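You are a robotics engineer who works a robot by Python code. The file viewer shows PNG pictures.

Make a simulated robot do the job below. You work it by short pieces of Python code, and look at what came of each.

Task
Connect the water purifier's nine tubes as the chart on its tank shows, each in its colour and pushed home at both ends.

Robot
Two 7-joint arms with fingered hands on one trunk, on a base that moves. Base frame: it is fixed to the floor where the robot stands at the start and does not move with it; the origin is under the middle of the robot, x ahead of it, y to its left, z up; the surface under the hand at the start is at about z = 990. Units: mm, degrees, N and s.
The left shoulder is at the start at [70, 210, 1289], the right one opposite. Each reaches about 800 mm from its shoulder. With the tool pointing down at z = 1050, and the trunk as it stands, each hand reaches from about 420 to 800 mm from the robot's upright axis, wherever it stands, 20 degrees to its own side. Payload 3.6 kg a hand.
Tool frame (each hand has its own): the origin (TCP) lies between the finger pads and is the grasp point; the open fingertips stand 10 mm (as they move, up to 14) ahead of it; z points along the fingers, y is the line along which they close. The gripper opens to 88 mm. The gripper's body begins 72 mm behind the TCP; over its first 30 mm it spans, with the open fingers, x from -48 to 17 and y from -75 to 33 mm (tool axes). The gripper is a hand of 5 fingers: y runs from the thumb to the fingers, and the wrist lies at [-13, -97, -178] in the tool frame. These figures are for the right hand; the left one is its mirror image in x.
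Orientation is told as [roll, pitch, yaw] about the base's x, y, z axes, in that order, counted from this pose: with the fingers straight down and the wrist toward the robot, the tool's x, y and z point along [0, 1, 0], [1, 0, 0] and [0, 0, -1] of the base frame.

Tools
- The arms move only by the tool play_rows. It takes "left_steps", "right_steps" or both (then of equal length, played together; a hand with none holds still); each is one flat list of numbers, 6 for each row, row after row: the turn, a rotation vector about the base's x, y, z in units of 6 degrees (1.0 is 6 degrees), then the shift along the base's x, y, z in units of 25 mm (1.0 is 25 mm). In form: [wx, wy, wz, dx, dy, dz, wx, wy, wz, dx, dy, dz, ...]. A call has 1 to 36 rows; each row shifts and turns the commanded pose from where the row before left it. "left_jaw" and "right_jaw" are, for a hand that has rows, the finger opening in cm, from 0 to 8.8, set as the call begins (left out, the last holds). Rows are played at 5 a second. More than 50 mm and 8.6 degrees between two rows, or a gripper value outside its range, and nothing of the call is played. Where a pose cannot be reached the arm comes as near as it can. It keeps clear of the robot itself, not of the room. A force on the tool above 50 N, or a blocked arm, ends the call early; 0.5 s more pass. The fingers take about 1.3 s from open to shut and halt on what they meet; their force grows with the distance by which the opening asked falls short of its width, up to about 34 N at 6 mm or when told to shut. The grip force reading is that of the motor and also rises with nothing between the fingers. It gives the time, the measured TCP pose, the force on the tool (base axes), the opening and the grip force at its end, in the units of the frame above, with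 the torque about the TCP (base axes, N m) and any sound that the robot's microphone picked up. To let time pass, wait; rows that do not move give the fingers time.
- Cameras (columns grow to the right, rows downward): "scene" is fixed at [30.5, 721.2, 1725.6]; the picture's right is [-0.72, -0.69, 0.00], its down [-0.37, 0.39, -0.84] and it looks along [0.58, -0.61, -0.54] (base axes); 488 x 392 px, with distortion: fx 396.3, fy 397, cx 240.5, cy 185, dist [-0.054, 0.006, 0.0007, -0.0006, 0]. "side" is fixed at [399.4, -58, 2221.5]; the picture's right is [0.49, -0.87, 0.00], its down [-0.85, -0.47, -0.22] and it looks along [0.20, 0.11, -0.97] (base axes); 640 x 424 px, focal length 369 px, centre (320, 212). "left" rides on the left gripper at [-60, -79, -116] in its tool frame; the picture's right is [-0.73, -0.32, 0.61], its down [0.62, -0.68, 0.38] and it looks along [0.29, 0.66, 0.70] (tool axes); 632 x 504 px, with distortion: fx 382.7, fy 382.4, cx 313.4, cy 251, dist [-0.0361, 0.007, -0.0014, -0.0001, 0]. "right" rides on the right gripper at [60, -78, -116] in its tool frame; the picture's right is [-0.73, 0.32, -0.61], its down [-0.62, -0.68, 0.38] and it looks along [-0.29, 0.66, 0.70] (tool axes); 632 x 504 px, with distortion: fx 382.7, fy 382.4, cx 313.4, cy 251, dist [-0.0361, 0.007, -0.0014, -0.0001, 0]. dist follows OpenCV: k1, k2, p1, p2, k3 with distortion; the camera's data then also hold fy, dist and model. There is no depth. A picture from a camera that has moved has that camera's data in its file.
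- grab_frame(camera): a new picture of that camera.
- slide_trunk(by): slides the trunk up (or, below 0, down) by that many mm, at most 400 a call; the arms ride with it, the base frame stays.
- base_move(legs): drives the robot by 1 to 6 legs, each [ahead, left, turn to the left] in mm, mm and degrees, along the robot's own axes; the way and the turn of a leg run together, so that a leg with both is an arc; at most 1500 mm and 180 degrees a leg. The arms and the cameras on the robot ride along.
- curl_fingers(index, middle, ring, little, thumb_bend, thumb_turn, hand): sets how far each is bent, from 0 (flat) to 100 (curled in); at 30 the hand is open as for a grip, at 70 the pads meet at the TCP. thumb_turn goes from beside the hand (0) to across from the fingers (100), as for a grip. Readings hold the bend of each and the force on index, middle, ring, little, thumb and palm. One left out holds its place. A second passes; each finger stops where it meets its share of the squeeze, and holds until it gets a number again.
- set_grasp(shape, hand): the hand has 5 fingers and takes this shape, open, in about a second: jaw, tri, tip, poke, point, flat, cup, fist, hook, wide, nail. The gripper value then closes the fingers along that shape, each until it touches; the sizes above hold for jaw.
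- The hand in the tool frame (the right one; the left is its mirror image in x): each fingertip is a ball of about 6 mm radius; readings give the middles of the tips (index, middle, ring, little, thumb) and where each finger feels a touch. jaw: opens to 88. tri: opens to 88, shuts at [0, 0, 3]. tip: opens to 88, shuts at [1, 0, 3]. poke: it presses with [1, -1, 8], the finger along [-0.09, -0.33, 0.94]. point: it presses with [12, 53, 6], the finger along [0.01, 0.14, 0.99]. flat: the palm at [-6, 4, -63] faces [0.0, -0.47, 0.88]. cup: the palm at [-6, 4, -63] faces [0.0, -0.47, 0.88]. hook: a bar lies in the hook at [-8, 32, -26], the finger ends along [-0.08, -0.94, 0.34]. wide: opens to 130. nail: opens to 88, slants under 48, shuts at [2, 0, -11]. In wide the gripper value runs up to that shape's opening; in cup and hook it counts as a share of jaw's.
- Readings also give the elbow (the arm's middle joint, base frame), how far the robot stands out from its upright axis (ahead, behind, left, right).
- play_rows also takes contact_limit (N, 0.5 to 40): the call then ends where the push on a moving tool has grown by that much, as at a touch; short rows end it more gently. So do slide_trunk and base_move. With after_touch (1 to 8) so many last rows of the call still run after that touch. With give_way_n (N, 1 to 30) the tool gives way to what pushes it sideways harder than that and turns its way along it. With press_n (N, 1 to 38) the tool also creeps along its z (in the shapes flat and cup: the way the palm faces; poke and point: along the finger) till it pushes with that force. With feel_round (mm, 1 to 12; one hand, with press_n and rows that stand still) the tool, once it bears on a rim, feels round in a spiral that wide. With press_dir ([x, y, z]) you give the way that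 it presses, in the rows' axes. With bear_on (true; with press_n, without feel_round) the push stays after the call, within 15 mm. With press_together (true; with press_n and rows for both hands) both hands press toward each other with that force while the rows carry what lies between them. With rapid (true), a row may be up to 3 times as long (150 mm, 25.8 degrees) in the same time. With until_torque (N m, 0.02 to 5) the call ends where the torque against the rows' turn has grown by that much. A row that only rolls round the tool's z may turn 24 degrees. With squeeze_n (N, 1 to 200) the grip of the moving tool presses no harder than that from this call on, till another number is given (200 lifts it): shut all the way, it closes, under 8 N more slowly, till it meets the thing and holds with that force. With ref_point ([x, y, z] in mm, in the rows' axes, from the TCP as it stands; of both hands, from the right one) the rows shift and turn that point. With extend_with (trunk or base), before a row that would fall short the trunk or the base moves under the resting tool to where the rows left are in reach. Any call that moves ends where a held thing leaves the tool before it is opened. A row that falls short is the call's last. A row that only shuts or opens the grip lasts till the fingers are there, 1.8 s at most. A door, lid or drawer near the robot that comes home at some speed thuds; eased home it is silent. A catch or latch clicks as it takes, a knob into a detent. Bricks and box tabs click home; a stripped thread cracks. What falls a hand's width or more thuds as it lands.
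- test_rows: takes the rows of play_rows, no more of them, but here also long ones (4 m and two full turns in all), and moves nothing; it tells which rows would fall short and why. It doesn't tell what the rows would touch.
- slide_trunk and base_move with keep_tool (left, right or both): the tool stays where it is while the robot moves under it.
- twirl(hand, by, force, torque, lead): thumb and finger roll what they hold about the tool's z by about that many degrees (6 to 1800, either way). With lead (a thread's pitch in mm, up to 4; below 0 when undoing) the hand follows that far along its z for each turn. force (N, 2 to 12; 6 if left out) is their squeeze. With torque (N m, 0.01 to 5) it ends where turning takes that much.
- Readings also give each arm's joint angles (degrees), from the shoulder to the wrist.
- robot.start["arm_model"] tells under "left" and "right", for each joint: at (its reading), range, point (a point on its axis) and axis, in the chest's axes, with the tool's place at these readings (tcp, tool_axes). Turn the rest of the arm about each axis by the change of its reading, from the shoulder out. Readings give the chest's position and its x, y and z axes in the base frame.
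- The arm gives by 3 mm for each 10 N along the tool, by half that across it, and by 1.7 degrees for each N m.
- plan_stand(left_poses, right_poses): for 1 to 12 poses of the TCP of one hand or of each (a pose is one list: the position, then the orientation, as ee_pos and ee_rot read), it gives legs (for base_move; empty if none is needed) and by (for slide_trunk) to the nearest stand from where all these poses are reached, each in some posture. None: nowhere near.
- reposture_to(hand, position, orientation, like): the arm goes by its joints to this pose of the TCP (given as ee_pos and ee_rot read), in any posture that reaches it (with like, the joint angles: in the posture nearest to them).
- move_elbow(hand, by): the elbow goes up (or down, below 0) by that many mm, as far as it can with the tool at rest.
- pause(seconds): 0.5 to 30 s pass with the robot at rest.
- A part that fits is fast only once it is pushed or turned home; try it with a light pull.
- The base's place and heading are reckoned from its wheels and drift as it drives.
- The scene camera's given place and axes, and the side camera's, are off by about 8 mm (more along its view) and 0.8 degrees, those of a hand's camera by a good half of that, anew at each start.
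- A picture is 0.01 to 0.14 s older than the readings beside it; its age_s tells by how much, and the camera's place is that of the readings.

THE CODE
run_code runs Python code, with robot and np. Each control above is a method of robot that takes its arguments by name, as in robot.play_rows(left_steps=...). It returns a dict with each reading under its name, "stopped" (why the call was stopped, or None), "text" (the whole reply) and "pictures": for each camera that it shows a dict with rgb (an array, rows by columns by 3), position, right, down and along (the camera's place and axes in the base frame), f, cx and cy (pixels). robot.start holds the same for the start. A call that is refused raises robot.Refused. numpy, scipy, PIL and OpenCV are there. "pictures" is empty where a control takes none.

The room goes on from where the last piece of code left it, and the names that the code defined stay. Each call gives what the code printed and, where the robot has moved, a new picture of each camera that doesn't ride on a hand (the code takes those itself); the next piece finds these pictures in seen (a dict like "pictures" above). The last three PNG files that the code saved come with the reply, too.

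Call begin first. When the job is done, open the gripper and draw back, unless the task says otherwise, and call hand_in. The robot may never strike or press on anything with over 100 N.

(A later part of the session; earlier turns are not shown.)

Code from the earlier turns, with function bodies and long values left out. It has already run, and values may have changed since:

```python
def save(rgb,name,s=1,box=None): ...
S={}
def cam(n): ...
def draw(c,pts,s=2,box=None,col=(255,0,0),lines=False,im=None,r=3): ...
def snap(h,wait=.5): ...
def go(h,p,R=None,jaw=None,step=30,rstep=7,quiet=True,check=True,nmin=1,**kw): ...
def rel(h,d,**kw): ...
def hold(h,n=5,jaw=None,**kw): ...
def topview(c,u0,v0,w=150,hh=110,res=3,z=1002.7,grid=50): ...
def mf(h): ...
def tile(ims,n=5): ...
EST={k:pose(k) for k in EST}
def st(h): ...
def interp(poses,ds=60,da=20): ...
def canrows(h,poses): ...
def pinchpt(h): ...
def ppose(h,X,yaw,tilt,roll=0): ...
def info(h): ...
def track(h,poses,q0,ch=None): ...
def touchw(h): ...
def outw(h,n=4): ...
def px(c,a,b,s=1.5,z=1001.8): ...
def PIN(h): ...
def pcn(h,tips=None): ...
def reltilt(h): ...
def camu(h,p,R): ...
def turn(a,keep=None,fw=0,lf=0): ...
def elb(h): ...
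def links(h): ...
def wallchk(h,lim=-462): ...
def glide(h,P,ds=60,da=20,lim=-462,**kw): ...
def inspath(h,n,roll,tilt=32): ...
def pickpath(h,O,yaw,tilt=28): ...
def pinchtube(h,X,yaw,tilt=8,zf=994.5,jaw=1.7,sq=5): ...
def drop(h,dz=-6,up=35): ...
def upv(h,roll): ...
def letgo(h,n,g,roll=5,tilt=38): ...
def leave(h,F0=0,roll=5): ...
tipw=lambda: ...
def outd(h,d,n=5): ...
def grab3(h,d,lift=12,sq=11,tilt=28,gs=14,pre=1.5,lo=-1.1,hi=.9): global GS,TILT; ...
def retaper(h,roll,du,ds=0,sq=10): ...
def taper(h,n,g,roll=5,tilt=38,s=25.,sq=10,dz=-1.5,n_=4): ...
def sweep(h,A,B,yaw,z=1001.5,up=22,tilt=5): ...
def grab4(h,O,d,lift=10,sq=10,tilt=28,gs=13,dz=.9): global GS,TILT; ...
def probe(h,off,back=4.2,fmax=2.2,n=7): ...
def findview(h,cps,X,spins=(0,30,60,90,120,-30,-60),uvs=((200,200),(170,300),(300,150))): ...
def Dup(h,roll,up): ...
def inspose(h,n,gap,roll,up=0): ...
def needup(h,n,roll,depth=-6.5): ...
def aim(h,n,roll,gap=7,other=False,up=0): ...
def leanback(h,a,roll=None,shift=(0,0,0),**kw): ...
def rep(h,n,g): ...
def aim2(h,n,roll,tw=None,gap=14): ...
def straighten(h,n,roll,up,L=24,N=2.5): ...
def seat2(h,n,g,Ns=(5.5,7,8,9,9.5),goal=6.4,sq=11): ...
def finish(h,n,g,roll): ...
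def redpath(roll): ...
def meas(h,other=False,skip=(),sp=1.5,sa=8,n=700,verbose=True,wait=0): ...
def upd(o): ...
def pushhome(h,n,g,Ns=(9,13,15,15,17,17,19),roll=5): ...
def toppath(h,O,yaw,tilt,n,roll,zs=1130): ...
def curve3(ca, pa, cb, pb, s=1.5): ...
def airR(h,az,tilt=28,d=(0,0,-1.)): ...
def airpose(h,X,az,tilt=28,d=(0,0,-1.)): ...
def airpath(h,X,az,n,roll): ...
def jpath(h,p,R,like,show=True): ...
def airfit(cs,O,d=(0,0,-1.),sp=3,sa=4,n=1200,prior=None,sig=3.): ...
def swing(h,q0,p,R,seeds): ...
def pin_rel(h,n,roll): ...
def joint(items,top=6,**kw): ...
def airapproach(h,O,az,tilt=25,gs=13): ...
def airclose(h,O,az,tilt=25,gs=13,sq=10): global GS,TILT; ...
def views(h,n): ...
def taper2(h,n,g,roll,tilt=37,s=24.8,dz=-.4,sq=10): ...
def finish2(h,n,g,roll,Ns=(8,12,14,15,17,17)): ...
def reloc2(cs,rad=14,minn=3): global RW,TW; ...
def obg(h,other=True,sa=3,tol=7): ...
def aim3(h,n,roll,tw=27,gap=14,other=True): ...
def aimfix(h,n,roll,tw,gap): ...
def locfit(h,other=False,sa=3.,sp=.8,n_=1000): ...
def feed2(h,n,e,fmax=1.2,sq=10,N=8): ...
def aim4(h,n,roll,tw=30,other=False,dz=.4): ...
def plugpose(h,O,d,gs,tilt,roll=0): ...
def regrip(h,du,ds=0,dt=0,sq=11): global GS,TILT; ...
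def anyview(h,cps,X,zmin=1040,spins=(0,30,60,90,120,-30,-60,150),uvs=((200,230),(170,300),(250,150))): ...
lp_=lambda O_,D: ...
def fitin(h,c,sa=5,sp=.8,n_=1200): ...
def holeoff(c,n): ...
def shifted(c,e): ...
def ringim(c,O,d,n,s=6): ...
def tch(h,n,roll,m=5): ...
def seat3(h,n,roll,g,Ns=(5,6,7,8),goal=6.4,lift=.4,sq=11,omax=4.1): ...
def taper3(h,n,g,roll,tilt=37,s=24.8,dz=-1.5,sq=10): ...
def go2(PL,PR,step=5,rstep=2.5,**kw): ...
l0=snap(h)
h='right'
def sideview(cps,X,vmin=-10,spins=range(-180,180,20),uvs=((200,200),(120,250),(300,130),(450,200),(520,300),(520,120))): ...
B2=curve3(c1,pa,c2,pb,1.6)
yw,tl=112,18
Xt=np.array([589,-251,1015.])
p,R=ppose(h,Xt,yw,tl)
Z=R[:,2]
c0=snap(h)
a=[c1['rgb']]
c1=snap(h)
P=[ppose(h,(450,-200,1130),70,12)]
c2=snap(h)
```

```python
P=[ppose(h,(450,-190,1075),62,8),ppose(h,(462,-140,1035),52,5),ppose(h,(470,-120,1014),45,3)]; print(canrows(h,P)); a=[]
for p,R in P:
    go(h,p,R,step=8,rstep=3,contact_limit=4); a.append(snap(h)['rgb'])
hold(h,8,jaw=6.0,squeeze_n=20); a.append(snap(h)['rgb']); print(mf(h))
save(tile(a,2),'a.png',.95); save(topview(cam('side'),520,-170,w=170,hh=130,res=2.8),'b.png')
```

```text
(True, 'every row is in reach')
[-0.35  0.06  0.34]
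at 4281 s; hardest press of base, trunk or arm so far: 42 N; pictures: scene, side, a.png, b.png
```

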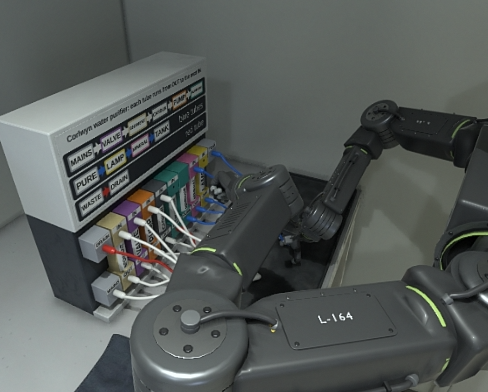

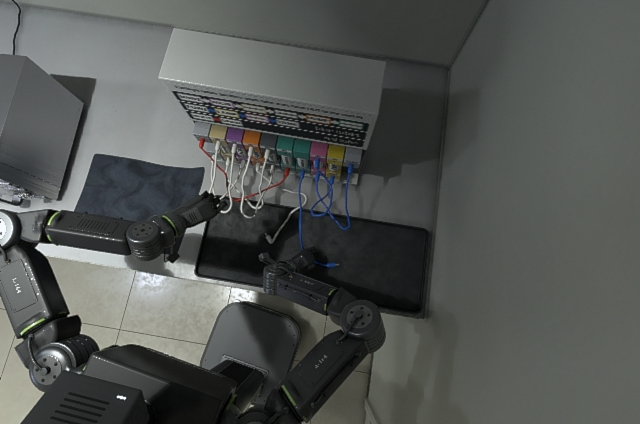

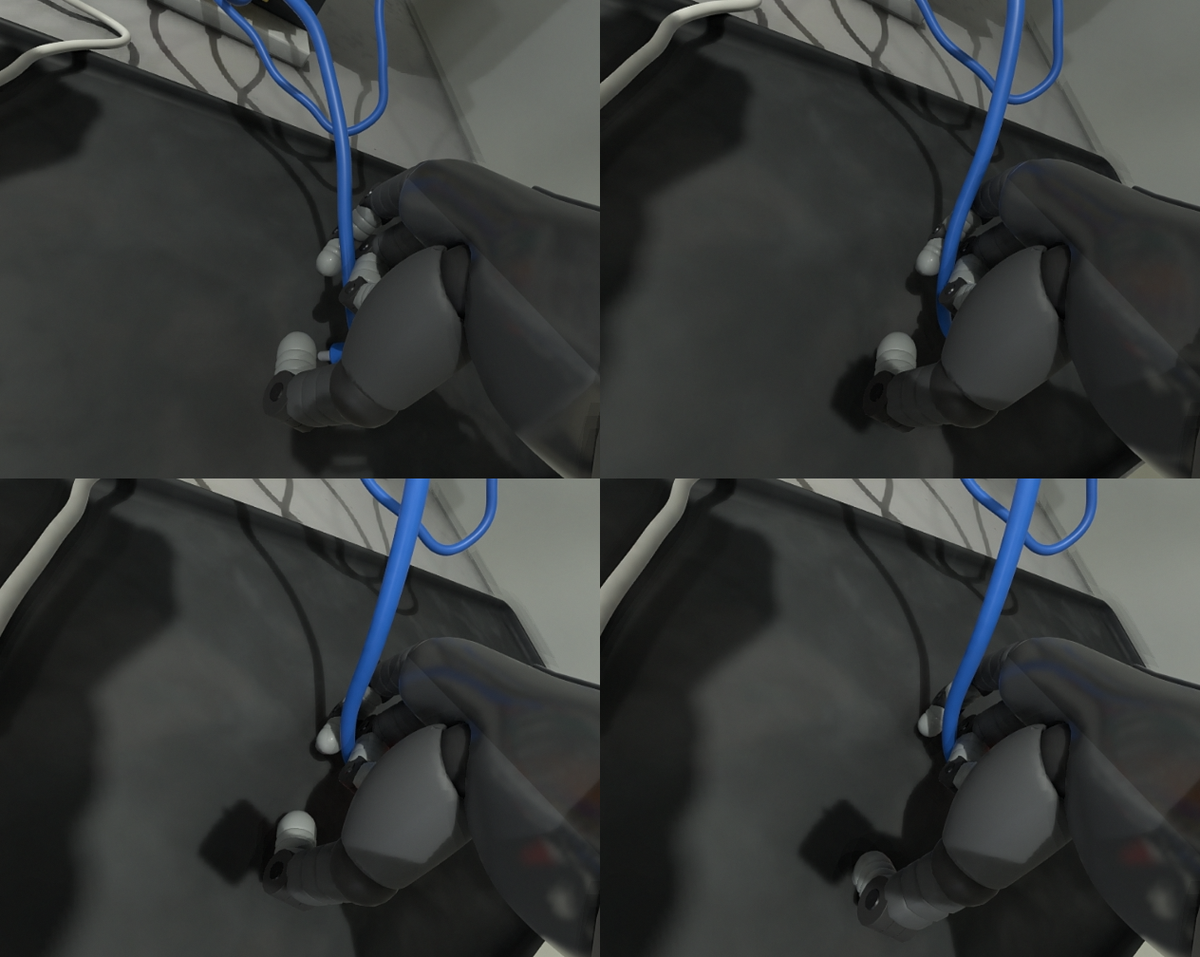

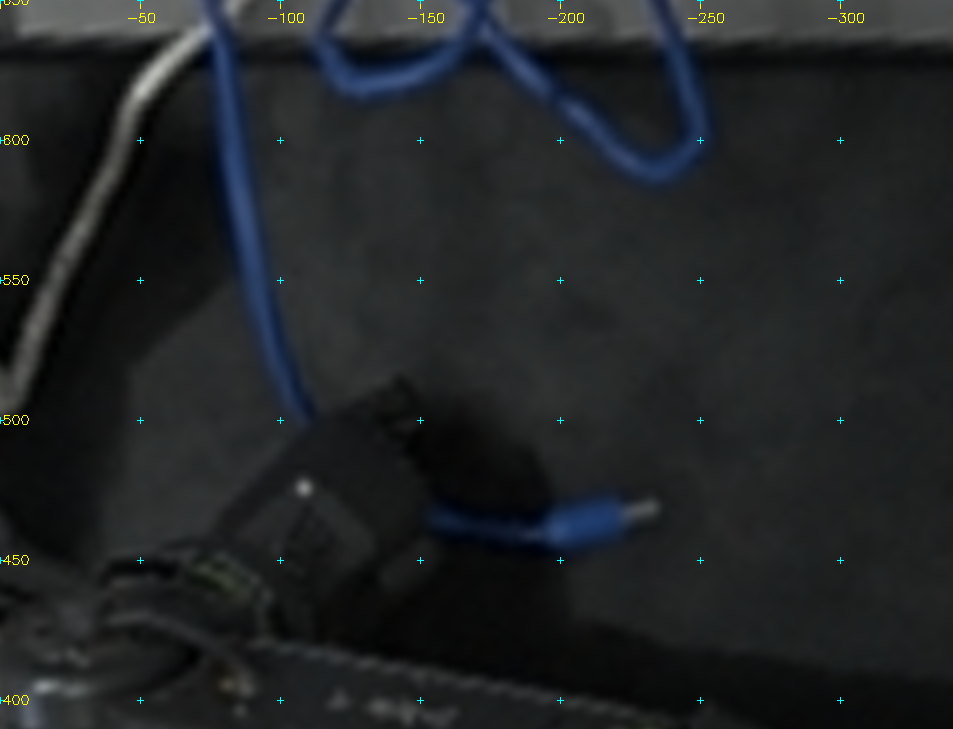

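```python
a=[]; Yt=EST[h][1][:,1]
rel(h,Yt*22+[0,0,3],step=5,contact_limit=4); a.append(snap(h)['rgb'])
rel(h,Yt*8+[0,0,18],step=5,contact_limit=4); a.append(snap(h)['rgb'])
save(np.hstack(a),'a.png',1.); save(topview(cam('side'),520,-170,w=170,hh=130,res=2.8),'b.png')
```

```text
at 4285 s; hardest press of base, trunk or arm so far: 42 N; pictures: scene, side, a.png, b.png
```

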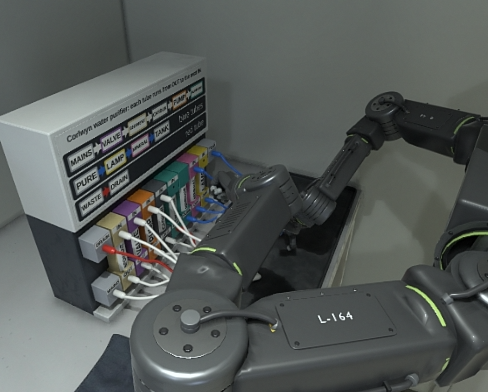

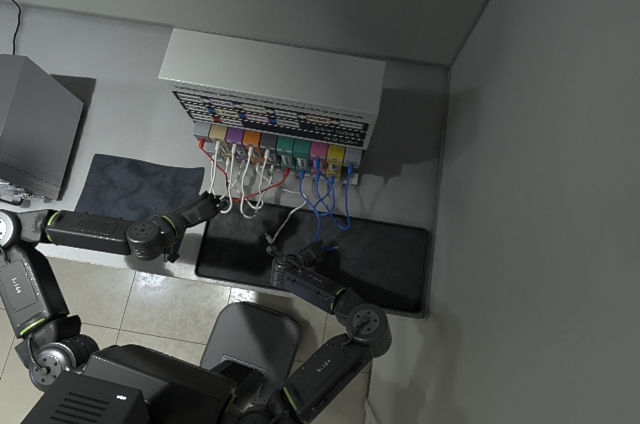

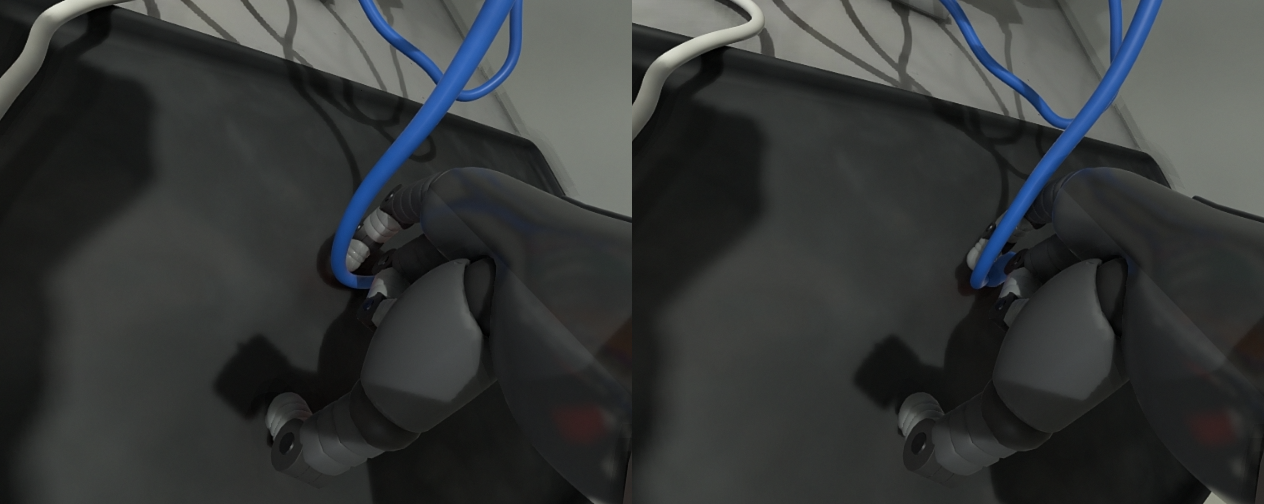

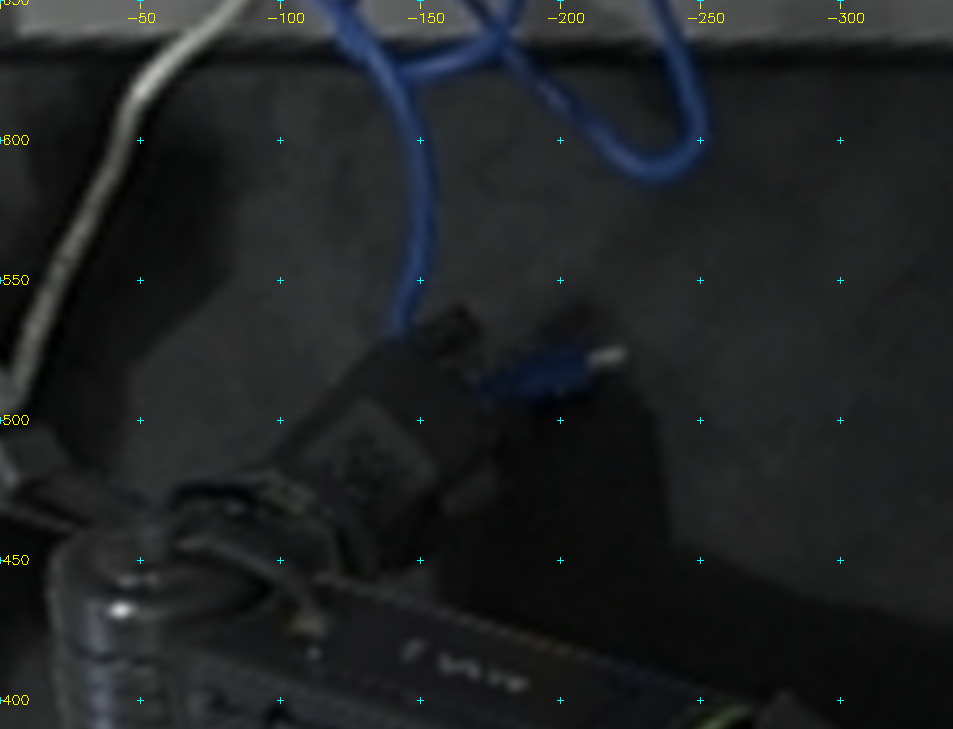

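```python
snap(h,0); print(pinchpt(h)); rel(h,[0,0,-17],step=4,contact_limit=3); a=[snap(h)['rgb']]
hold(h,11,jaw=0,squeeze_n=5); info(h); print(S[h+'_opening'],pinchpt(h)); a.append(snap(h)['rgb'])
save(np.hstack(a),'a.png',1.); save(topview(cam('side'),520,-170,w=170,hh=130,res=2.8),'b.png')
```

```text
[ 492.02 -140.75 1034.08]
   bend [75.0, 99.0] [50.0, 100.0] I [2.6, 3.4, -9.4] M [-7.1, -2.3, -47.0] T [2.4, -10.5, -10.9] ff [0.1, 0.0, 0.0] touch []
0.0 [ 490.88 -142.62 1017.79]
at 4292 s; hardest press of base, trunk or arm so far: 42 N; pictures: scene, side, a.png, b.png
```

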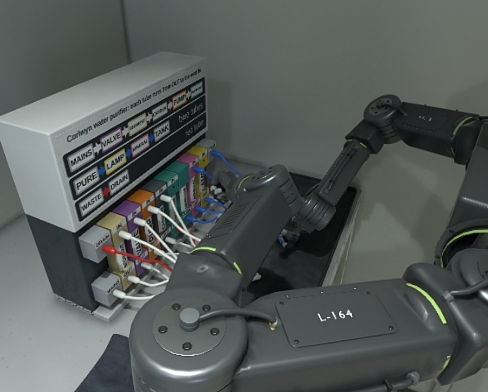

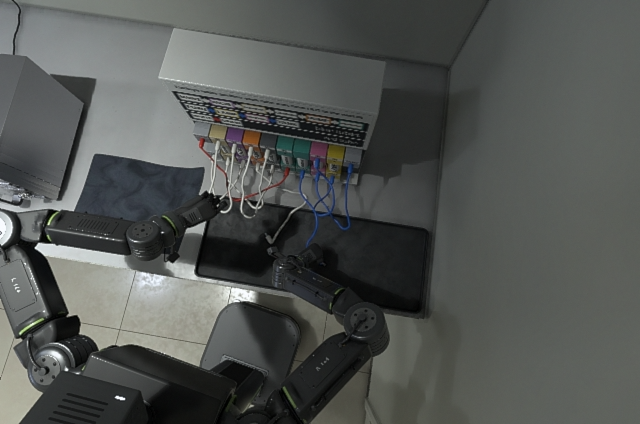

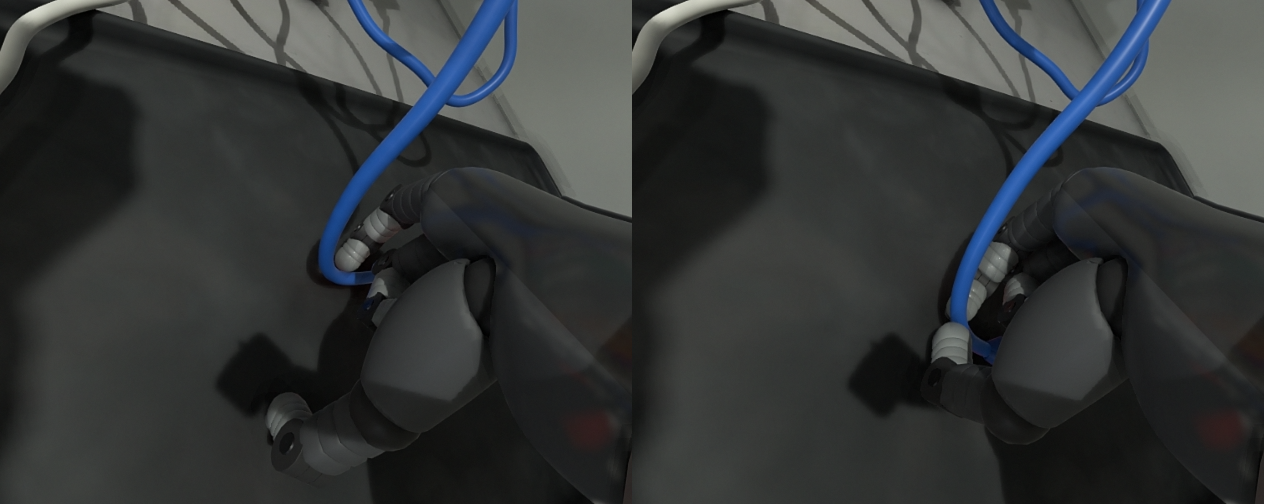

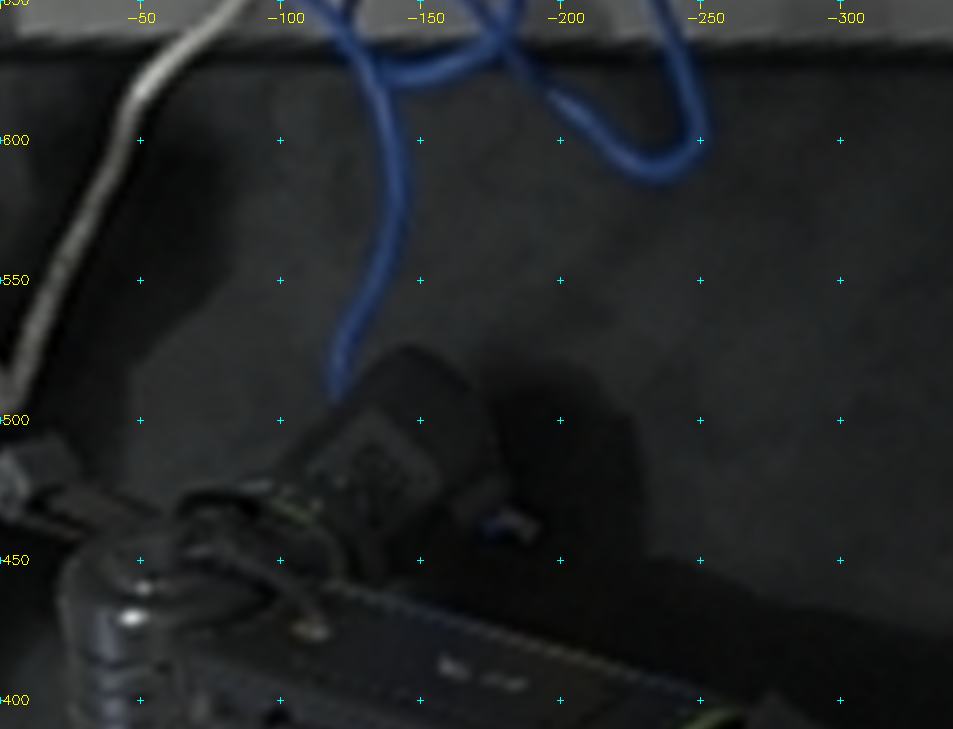

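```python
def handpts(h,p,R):
    s=1 if h=='right' else -1
    L=[[4,5,-10,7],[5,28,-16,8],[6,48,-35,10],[8,45,-75,13],[-8,5,-28,8],[-22,5,-28,8],[-35,5,-33,8],[-8,32,-35,9],[-22,32,-35,9],[-36,30,-40,9],[-35,30,-80,14],[-12,35,-85,16],[2,-10,-11,7],[1,-35,-17,9],[0,-45,-45,13],[-5,-35,-75,22],[-15,-10,-95,32],[-15,-45,-125,36],[-13,-75,-155,40],[-13,-97,-178,48],[60,-78,-116,17],[40,-85,-145,14],[25,-90,-165,14]]
    L=np.array(L,float); L[:,0]*=s; return p+L[:,:3]@R.T,L[:,3]
def clear2(PL,PR):
    a,ra=handpts('left',*PL); b,rb=handpts('right',*PR); D=np.linalg.norm(a[:,None]-b[None],axis=2)-ra[:,None]-rb[None]; i,j=np.unravel_index(D.argmin(),D.shape); return round(D.min()),int(i),int(j)
Rp_=np.array([440,-140,1130.]); Lp_=np.array([490,-128,1132.])
for yw,tl in ((45,45),(60,45),(60,55),(60,65),(75,55),(45,60)):
    P=[ppose(h,(475,-140,1075),(45+yw)/2,25),ppose(h,Rp_,yw,tl)]; w,Q,E=track(h,interp([EST[h]]+P),S[h+'_joint angles'])
    print(yw,tl,np.round(w),np.round(Q[-1,0]),np.round(E[-1,0]),canrows(h,P)[0],[clear2(ppose('left',Lp_,yl,tl_),P[-1]) for yl,tl_ in ((-152,0),(-152,10),(-135,0))])
```

```text
45 45 [6.] [ 60.  68. -99. 137.  -4. -62. 149.] [ 142. -403. 1331.] True [(14, 20, 20), (28, 1, 1), (0, 20, 20)]
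60 45 [6.] [  65.   74. -101.  133.   -1.  -40.  139.] [ 120. -412. 1351.] True [(16, 2, 2), (20, 1, 2), (8, 20, 20)]
60 55 [6.] [ 52.  76. -92. 131. -18. -32. 156.] [ 103. -412. 1339.] True [(18, 2, 2), (21, 0, 1), (23, 0, 1)]
60 65 [6.] [ 10.  71. -50. 127. -29. -22. 161.] [  62. -398. 1290.] True [(21, 2, 2), (22, 0, 1), (24, 0, 1)]
75 55 [6.] [ 53.  77. -89. 123.  -7. -10. 140.] [ 100. -413. 1345.] True [(8, 1, 2), (9, 1, 2), (16, 1, 2)]
45 60 [6.] [ 42.  71. -87. 134. -26. -52. 166.] [ 109. -403. 1310.] True [(28, 1, 1), (29, 1, 1), (22, 20, 20)]
at 4292 s; hardest press of base, trunk or arm so far: 42 N; pictures: scene, side
```

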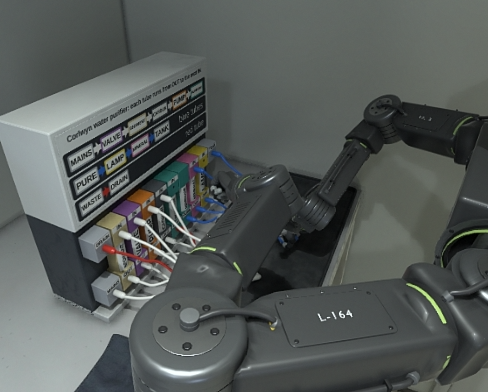

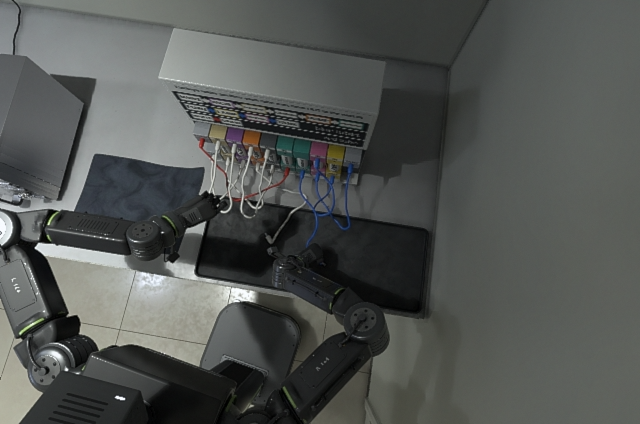

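```python
a=[]
for p,R in [ppose(h,(483,-140,1060),50,18),ppose(h,(462,-140,1100),54,38),ppose(h,Rp_,57,55)]:
    o=go(h,p,R,step=8,rstep=3,contact_limit=4); a.append(snap(h)['rgb']); print(np.round(pinchpt(h)),np.round(mf(h),1))
    if o['stopped']: break
save(np.hstack(a),'a.png',.8); st(h)
PL=[ppose('left',(520,20,1260),-125,5),ppose('left',(520,-110,1215),-150,5)]; print(canrows('left',PL),[clear2(x,EST['right']) for x in PL])
```

```text
[ 484. -138. 1059.] [-0.1  0.1 -0.2]
[ 463. -141. 1101.] [ 0.  -0.  -0.5]
[ 440. -140. 1128.] [ 0.6 -0.3 -0.2]
right p [ 444.15 -134.08 1121.3 ] q [  70.   74. -113.  132.  -23.  -39.  165.] elb [ 122. -411. 1353.] F [ 0.48  0.15 -0.7 ] open 0.4 grip 5.1
(True, 'every row is in reach') [(196, 20, 20), (89, 1, 2)]
at 4302 s; hardest press of base, trunk or arm so far: 42 N; pictures: scene, side, a.png
```

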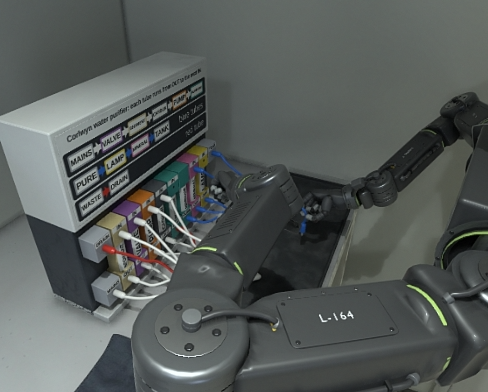

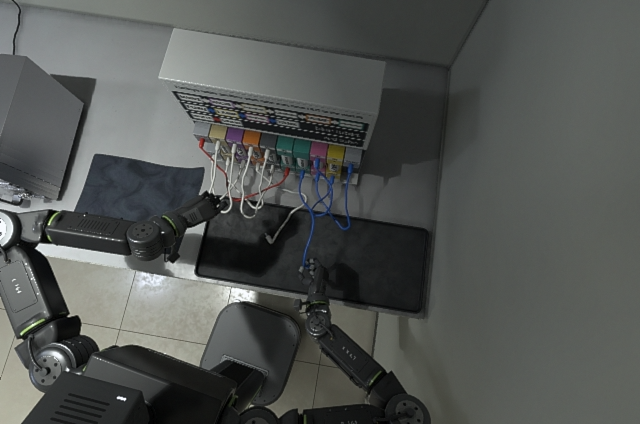

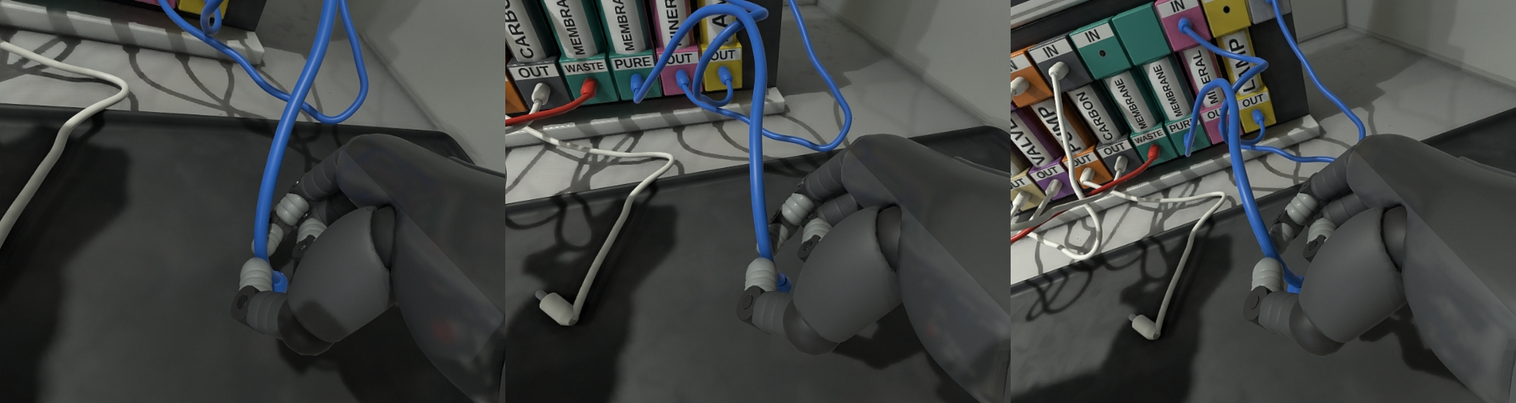

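```python
h='left'; hold(h,3,jaw=2.2,squeeze_n=20); glide(h,[PL[0],ppose('left',(505,-70,1225),-145,5)]); l1=snap(h); r1=snap('right',0); st(h)
save(l1['rgb'],'a.png',1.5); save(r1['rgb'],'b.png',1.5)
```

```text
left p [ 507.94  -68.54 1212.9 ] q [  88.   19.  -89.  100. -113.   58. -136.] elb [ 453.  320. 1388.] F [ 0.21 -0.6   0.3 ] open 22.2 grip 0.0
at 4311 s; hardest press of base, trunk or arm so far: 42 N; pictures: scene, side, a.png, b.png
```

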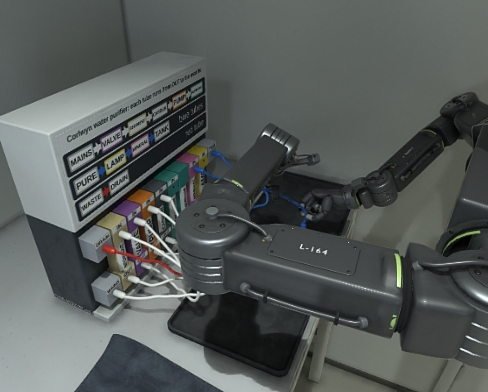

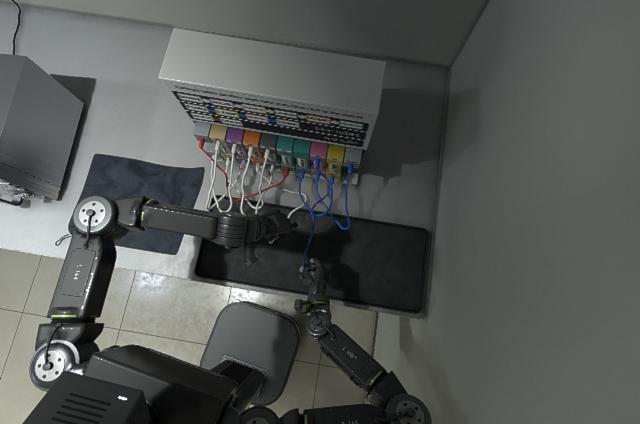

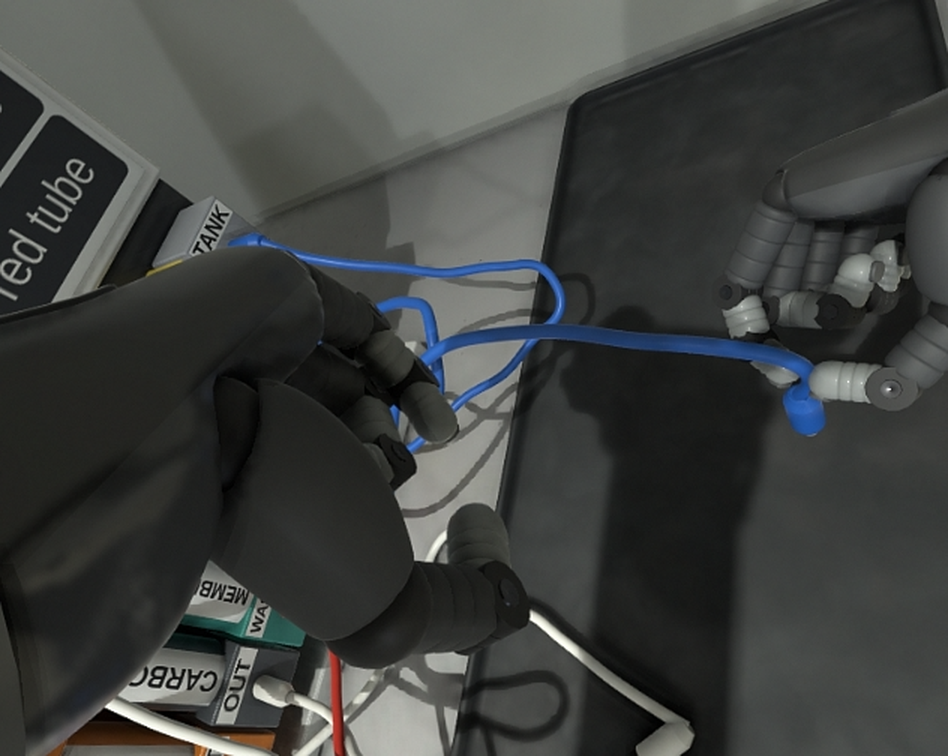

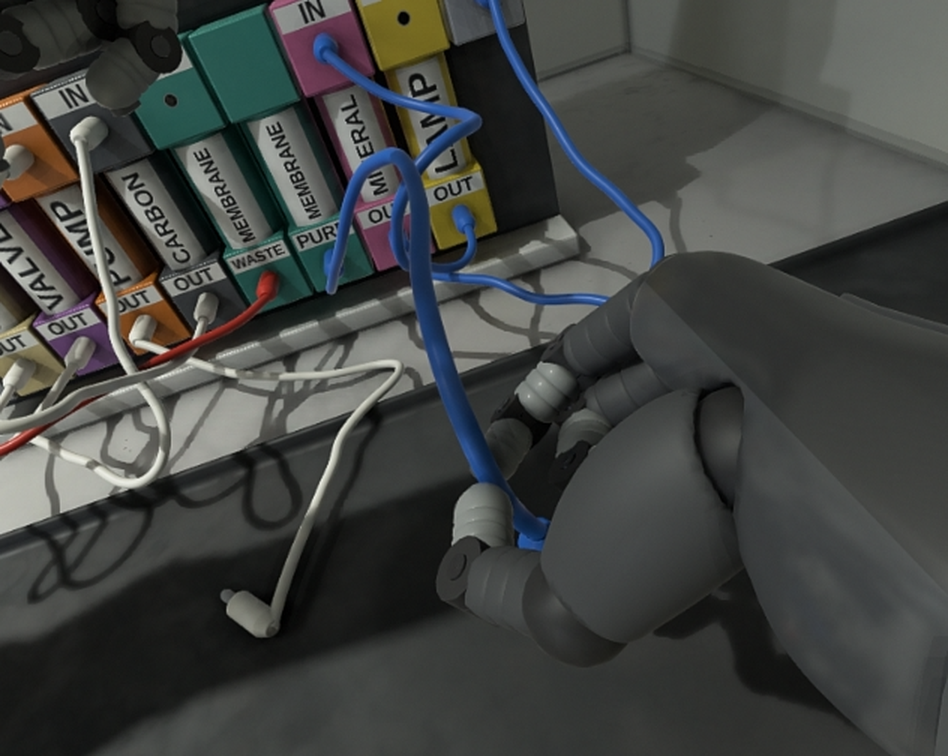

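```python
pl=[(450,342),(500,334),(560,332),(620,339),(680,345),(730,349),(775,357)]
pr=[(375,160),(395,155),(410,175),(418,215),(421,270),(428,320),(442,370),(460,415),(480,460),(500,495)]
TB=curve3(l1,pl,r1,pr,1.5)
cs_=cam('scene'); cd_=cam('side'); save(np.hstack([draw(cd_,TB,5,(270,190,370,300),(255,0,255)),draw(cs_,TB,5,(240,150,360,260),(255,0,255))]),'a.png')
```

```text
[ 564.4 -143.5 1171.2] res 0.1
[ 543.  -146.9 1166.4] res 0.3
[ 516.  -144.4 1165.2] res 0.3
[ 493.3 -140.3 1161. ] res 0.4
[ 472.8 -137.3 1156.8] res 0.4
[ 457.5 -136.5 1151.4] res 0.4
[ 445.  -137.1 1141.6] res 0.3
at 4311 s; hardest press of base, trunk or arm so far: 42 N; pictures: a.png
```

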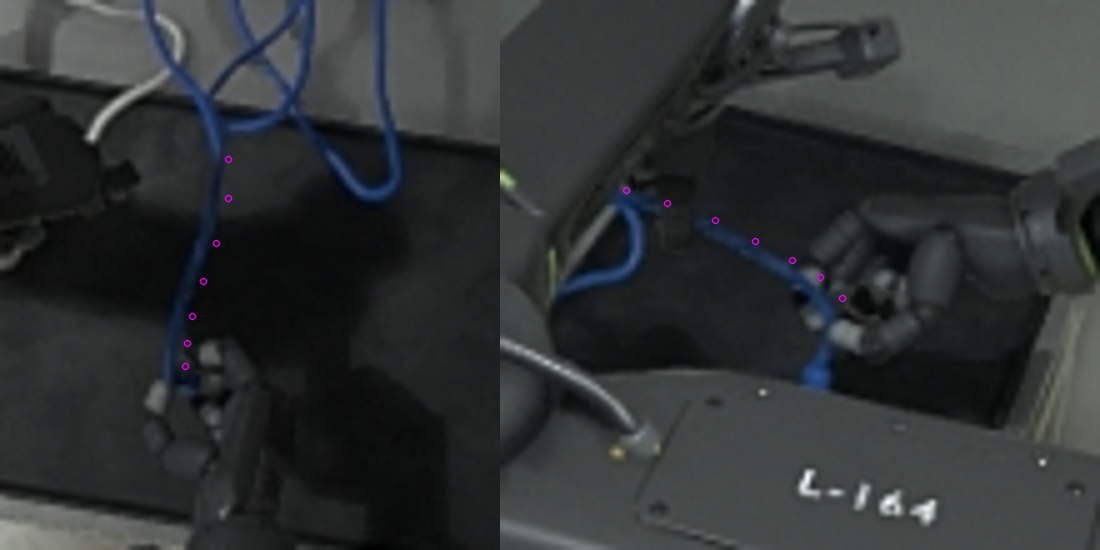

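```python
Xa=np.array([490,-139.8,1160.3]); yw=-165
P=[ppose(h,Xa+[0,0,28],yw,-3),ppose(h,Xa+[0,0,10],yw,-5),ppose(h,Xa+[0,0,-8],yw,-5)]; print(canrows(h,P),[clear2(x,EST['right']) for x in P])
assert min(clear2(x,EST['right'])[0] for x in P)>12
go(h,*P[0],step=8,rstep=3,contact_limit=4); go(h,*P[1],step=5,contact_limit=3); l0=snap(h); st(h)
save(draw(l0,TB,2,(200,130,632,430),(255,0,255)),'a.png'); save(snap('right',0)['rgb'],'b.png',1.3)
```

```text
(True, 'every row is in reach') [(37, 1, 2), (22, 1, 2), (11, 1, 2)]
Traceback (most recent call last):
  File "code545", line 4, in <module>
    assert min(clear2(x,EST['right'])[0] for x in P)>12
           ^^^^^^^^^^^^^^^^^^^^^^^^^^^^^^^^^^^^^^^^^^^^
AssertionError
at 4311 s; hardest press of base, trunk or arm so far: 42 N; pictures: scene, side
```

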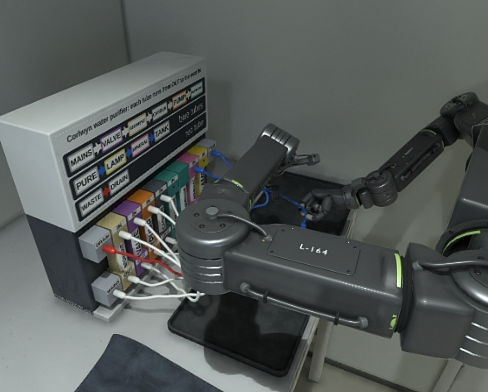

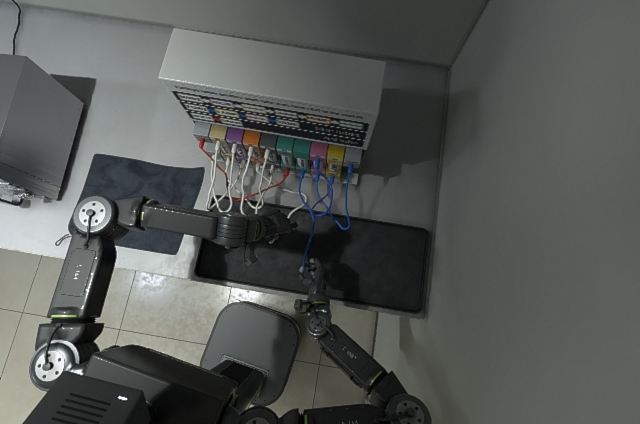

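```python
Xa=np.array([500,-141.3,1162.2]); yw=-162
P=[ppose(h,Xa+[0,0,28],yw,-3),ppose(h,Xa+[0,0,10],yw,-5),ppose(h,Xa+[0,0,-8],yw,-5)]; print(canrows(h,P),[clear2(x,EST['right']) for x in P])
assert min(clear2(x,EST['right'])[0] for x in P)>14
go(h,*P[0],step=8,rstep=3,contact_limit=4); go(h,*P[1],step=5,contact_limit=3); l0=snap(h); st(h); r0=snap('right',0)
tp=EST[h][0]+np.array(S[h+'_fingertips'])[[0,4]]@EST[h][1].T
save(draw(l0,TB,2,(200,130,632,430),(255,0,255)),'a.png'); save(draw(r0,np.vstack([TB,tp]),2,(130,0,480,400),(255,0,255)),'b.png')
```

```text
(True, 'every row is in reach') [(44, 1, 2), (30, 1, 2), (21, 1, 2)]
left p [ 501.88 -143.32 1164.  ] q [  85.    4.  -95.   85. -114.   52. -154.] elb [ 447.  241. 1372.] F [-0.42 -0.28  0.1 ] open 22.2 grip 0.0
at 4317 s; hardest press of base, trunk or arm so far: 42 N; pictures: scene, side, a.png, b.png
```

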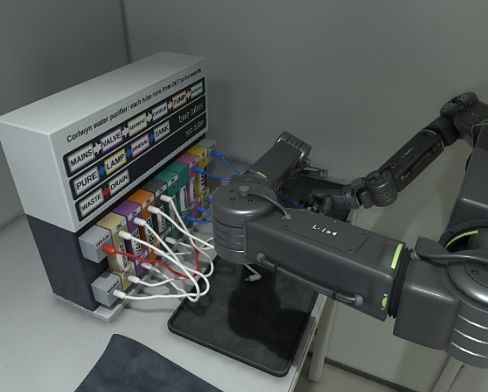

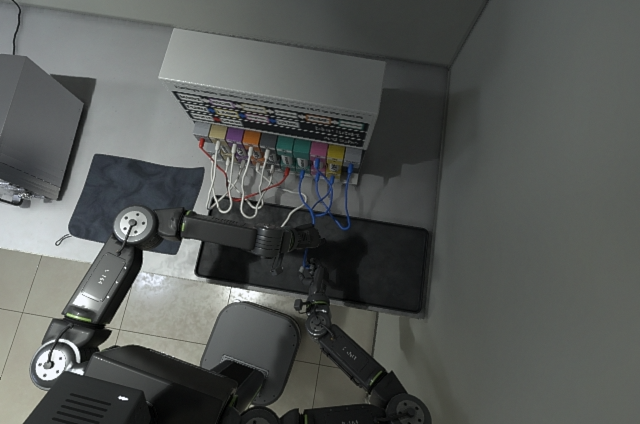

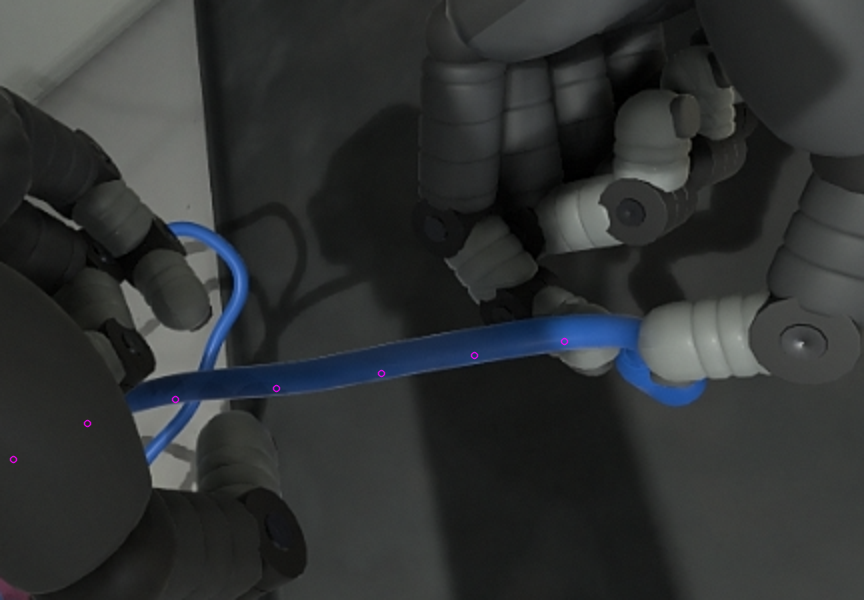

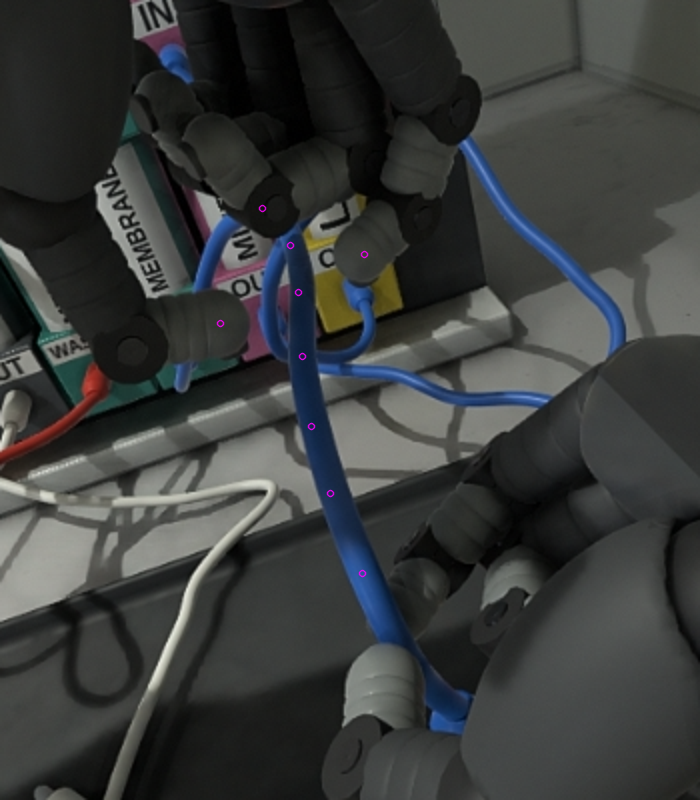

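```python
go(h,*P[2],step=3,contact_limit=3); l0=snap(h); hold(h,9,jaw=0,squeeze_n=5); info(h); print(S[h+'_opening'],pinchpt(h)); l1=snap(h); rel(h,[0,0,10],step=3); l2=snap(h); r1=snap('right',0)
save(np.hstack([x['rgb'][180:420,230:560] for x in (l0,l1,l2)]),'a.png',1.5); save(r1['rgb'],'b.png',1.4,(130,0,480,400))
```

```text
bend [76.0, 99.0] [57.0, 100.0] I [-4.3, 2.3, -10.0] M [8.0, -3.1, -48.1] T [-1.1, -5.2, -10.5] ff [0.0, 0.0, 0.0] touch []
0.0 [ 501.29 -141.92 1154.82]
at 4326 s; hardest press of base, trunk or arm so far: 42 N; pictures: scene, side, a.png, b.png
```

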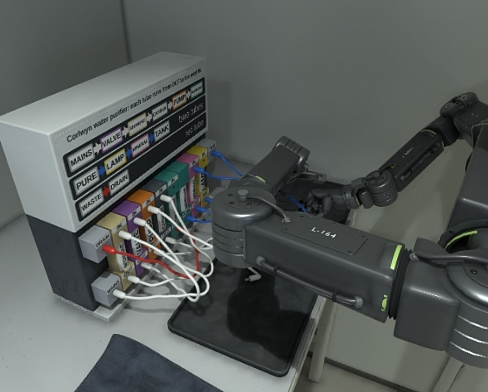

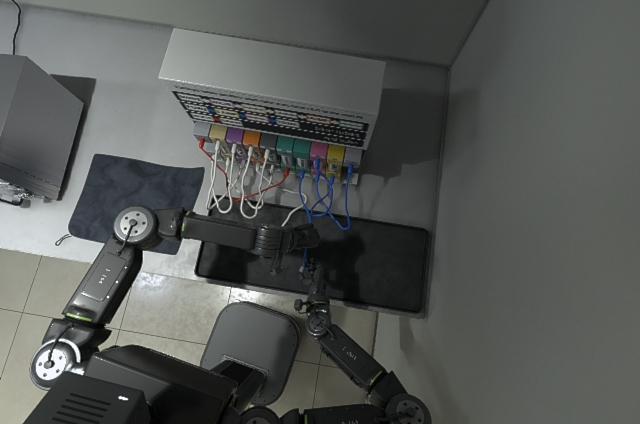

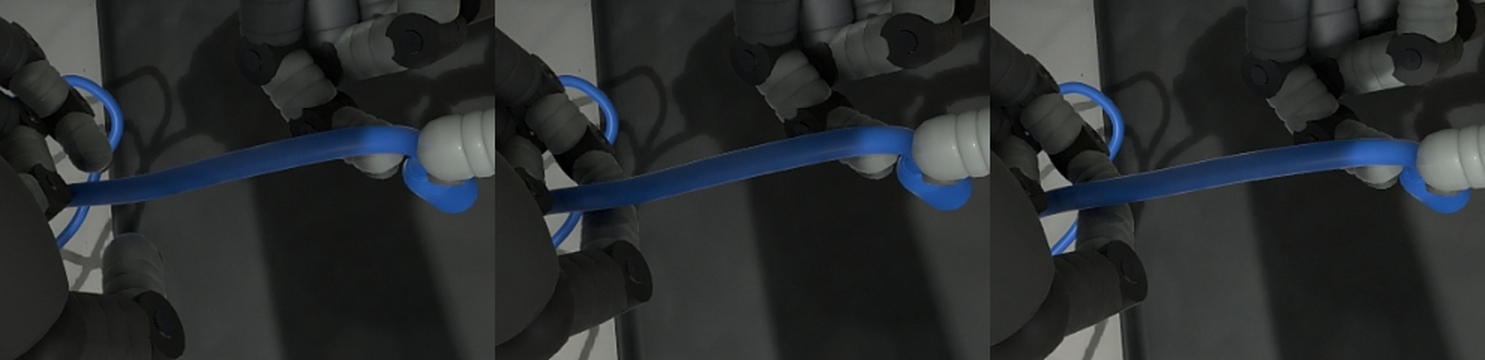

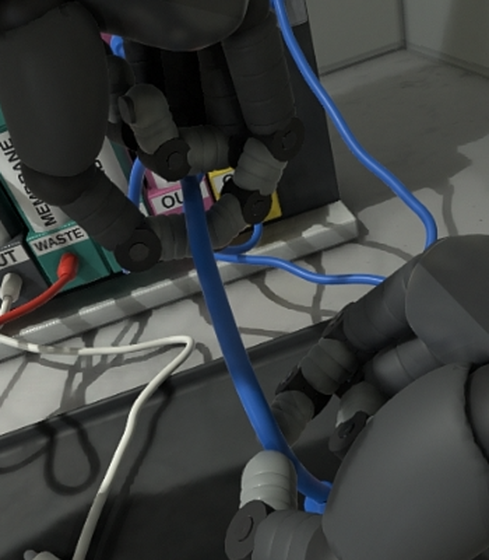

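```python
h='right'; hold(h,7,jaw=5.0,squeeze_n=20); l0=snap('left',0); snap(h,0); Yt=EST[h][1][:,1]; Zt=EST[h][1][:,2]
rel(h,Yt*6-Zt*22+[0,0,-18],step=4,contact_limit=3); l1=snap('left'); r1=snap(h,0)
save(np.hstack([x['rgb'][100:420,230:632] for x in (l0,l1)]),'a.png',1.5); save(r1['rgb'],'b.png',1.4); print(clear2(EST['left'],EST['right']))
```

```text
(41, 1, 2)
at 4334 s; hardest press of base, trunk or arm so far: 42 N; pictures: scene, side, a.png, b.png
```

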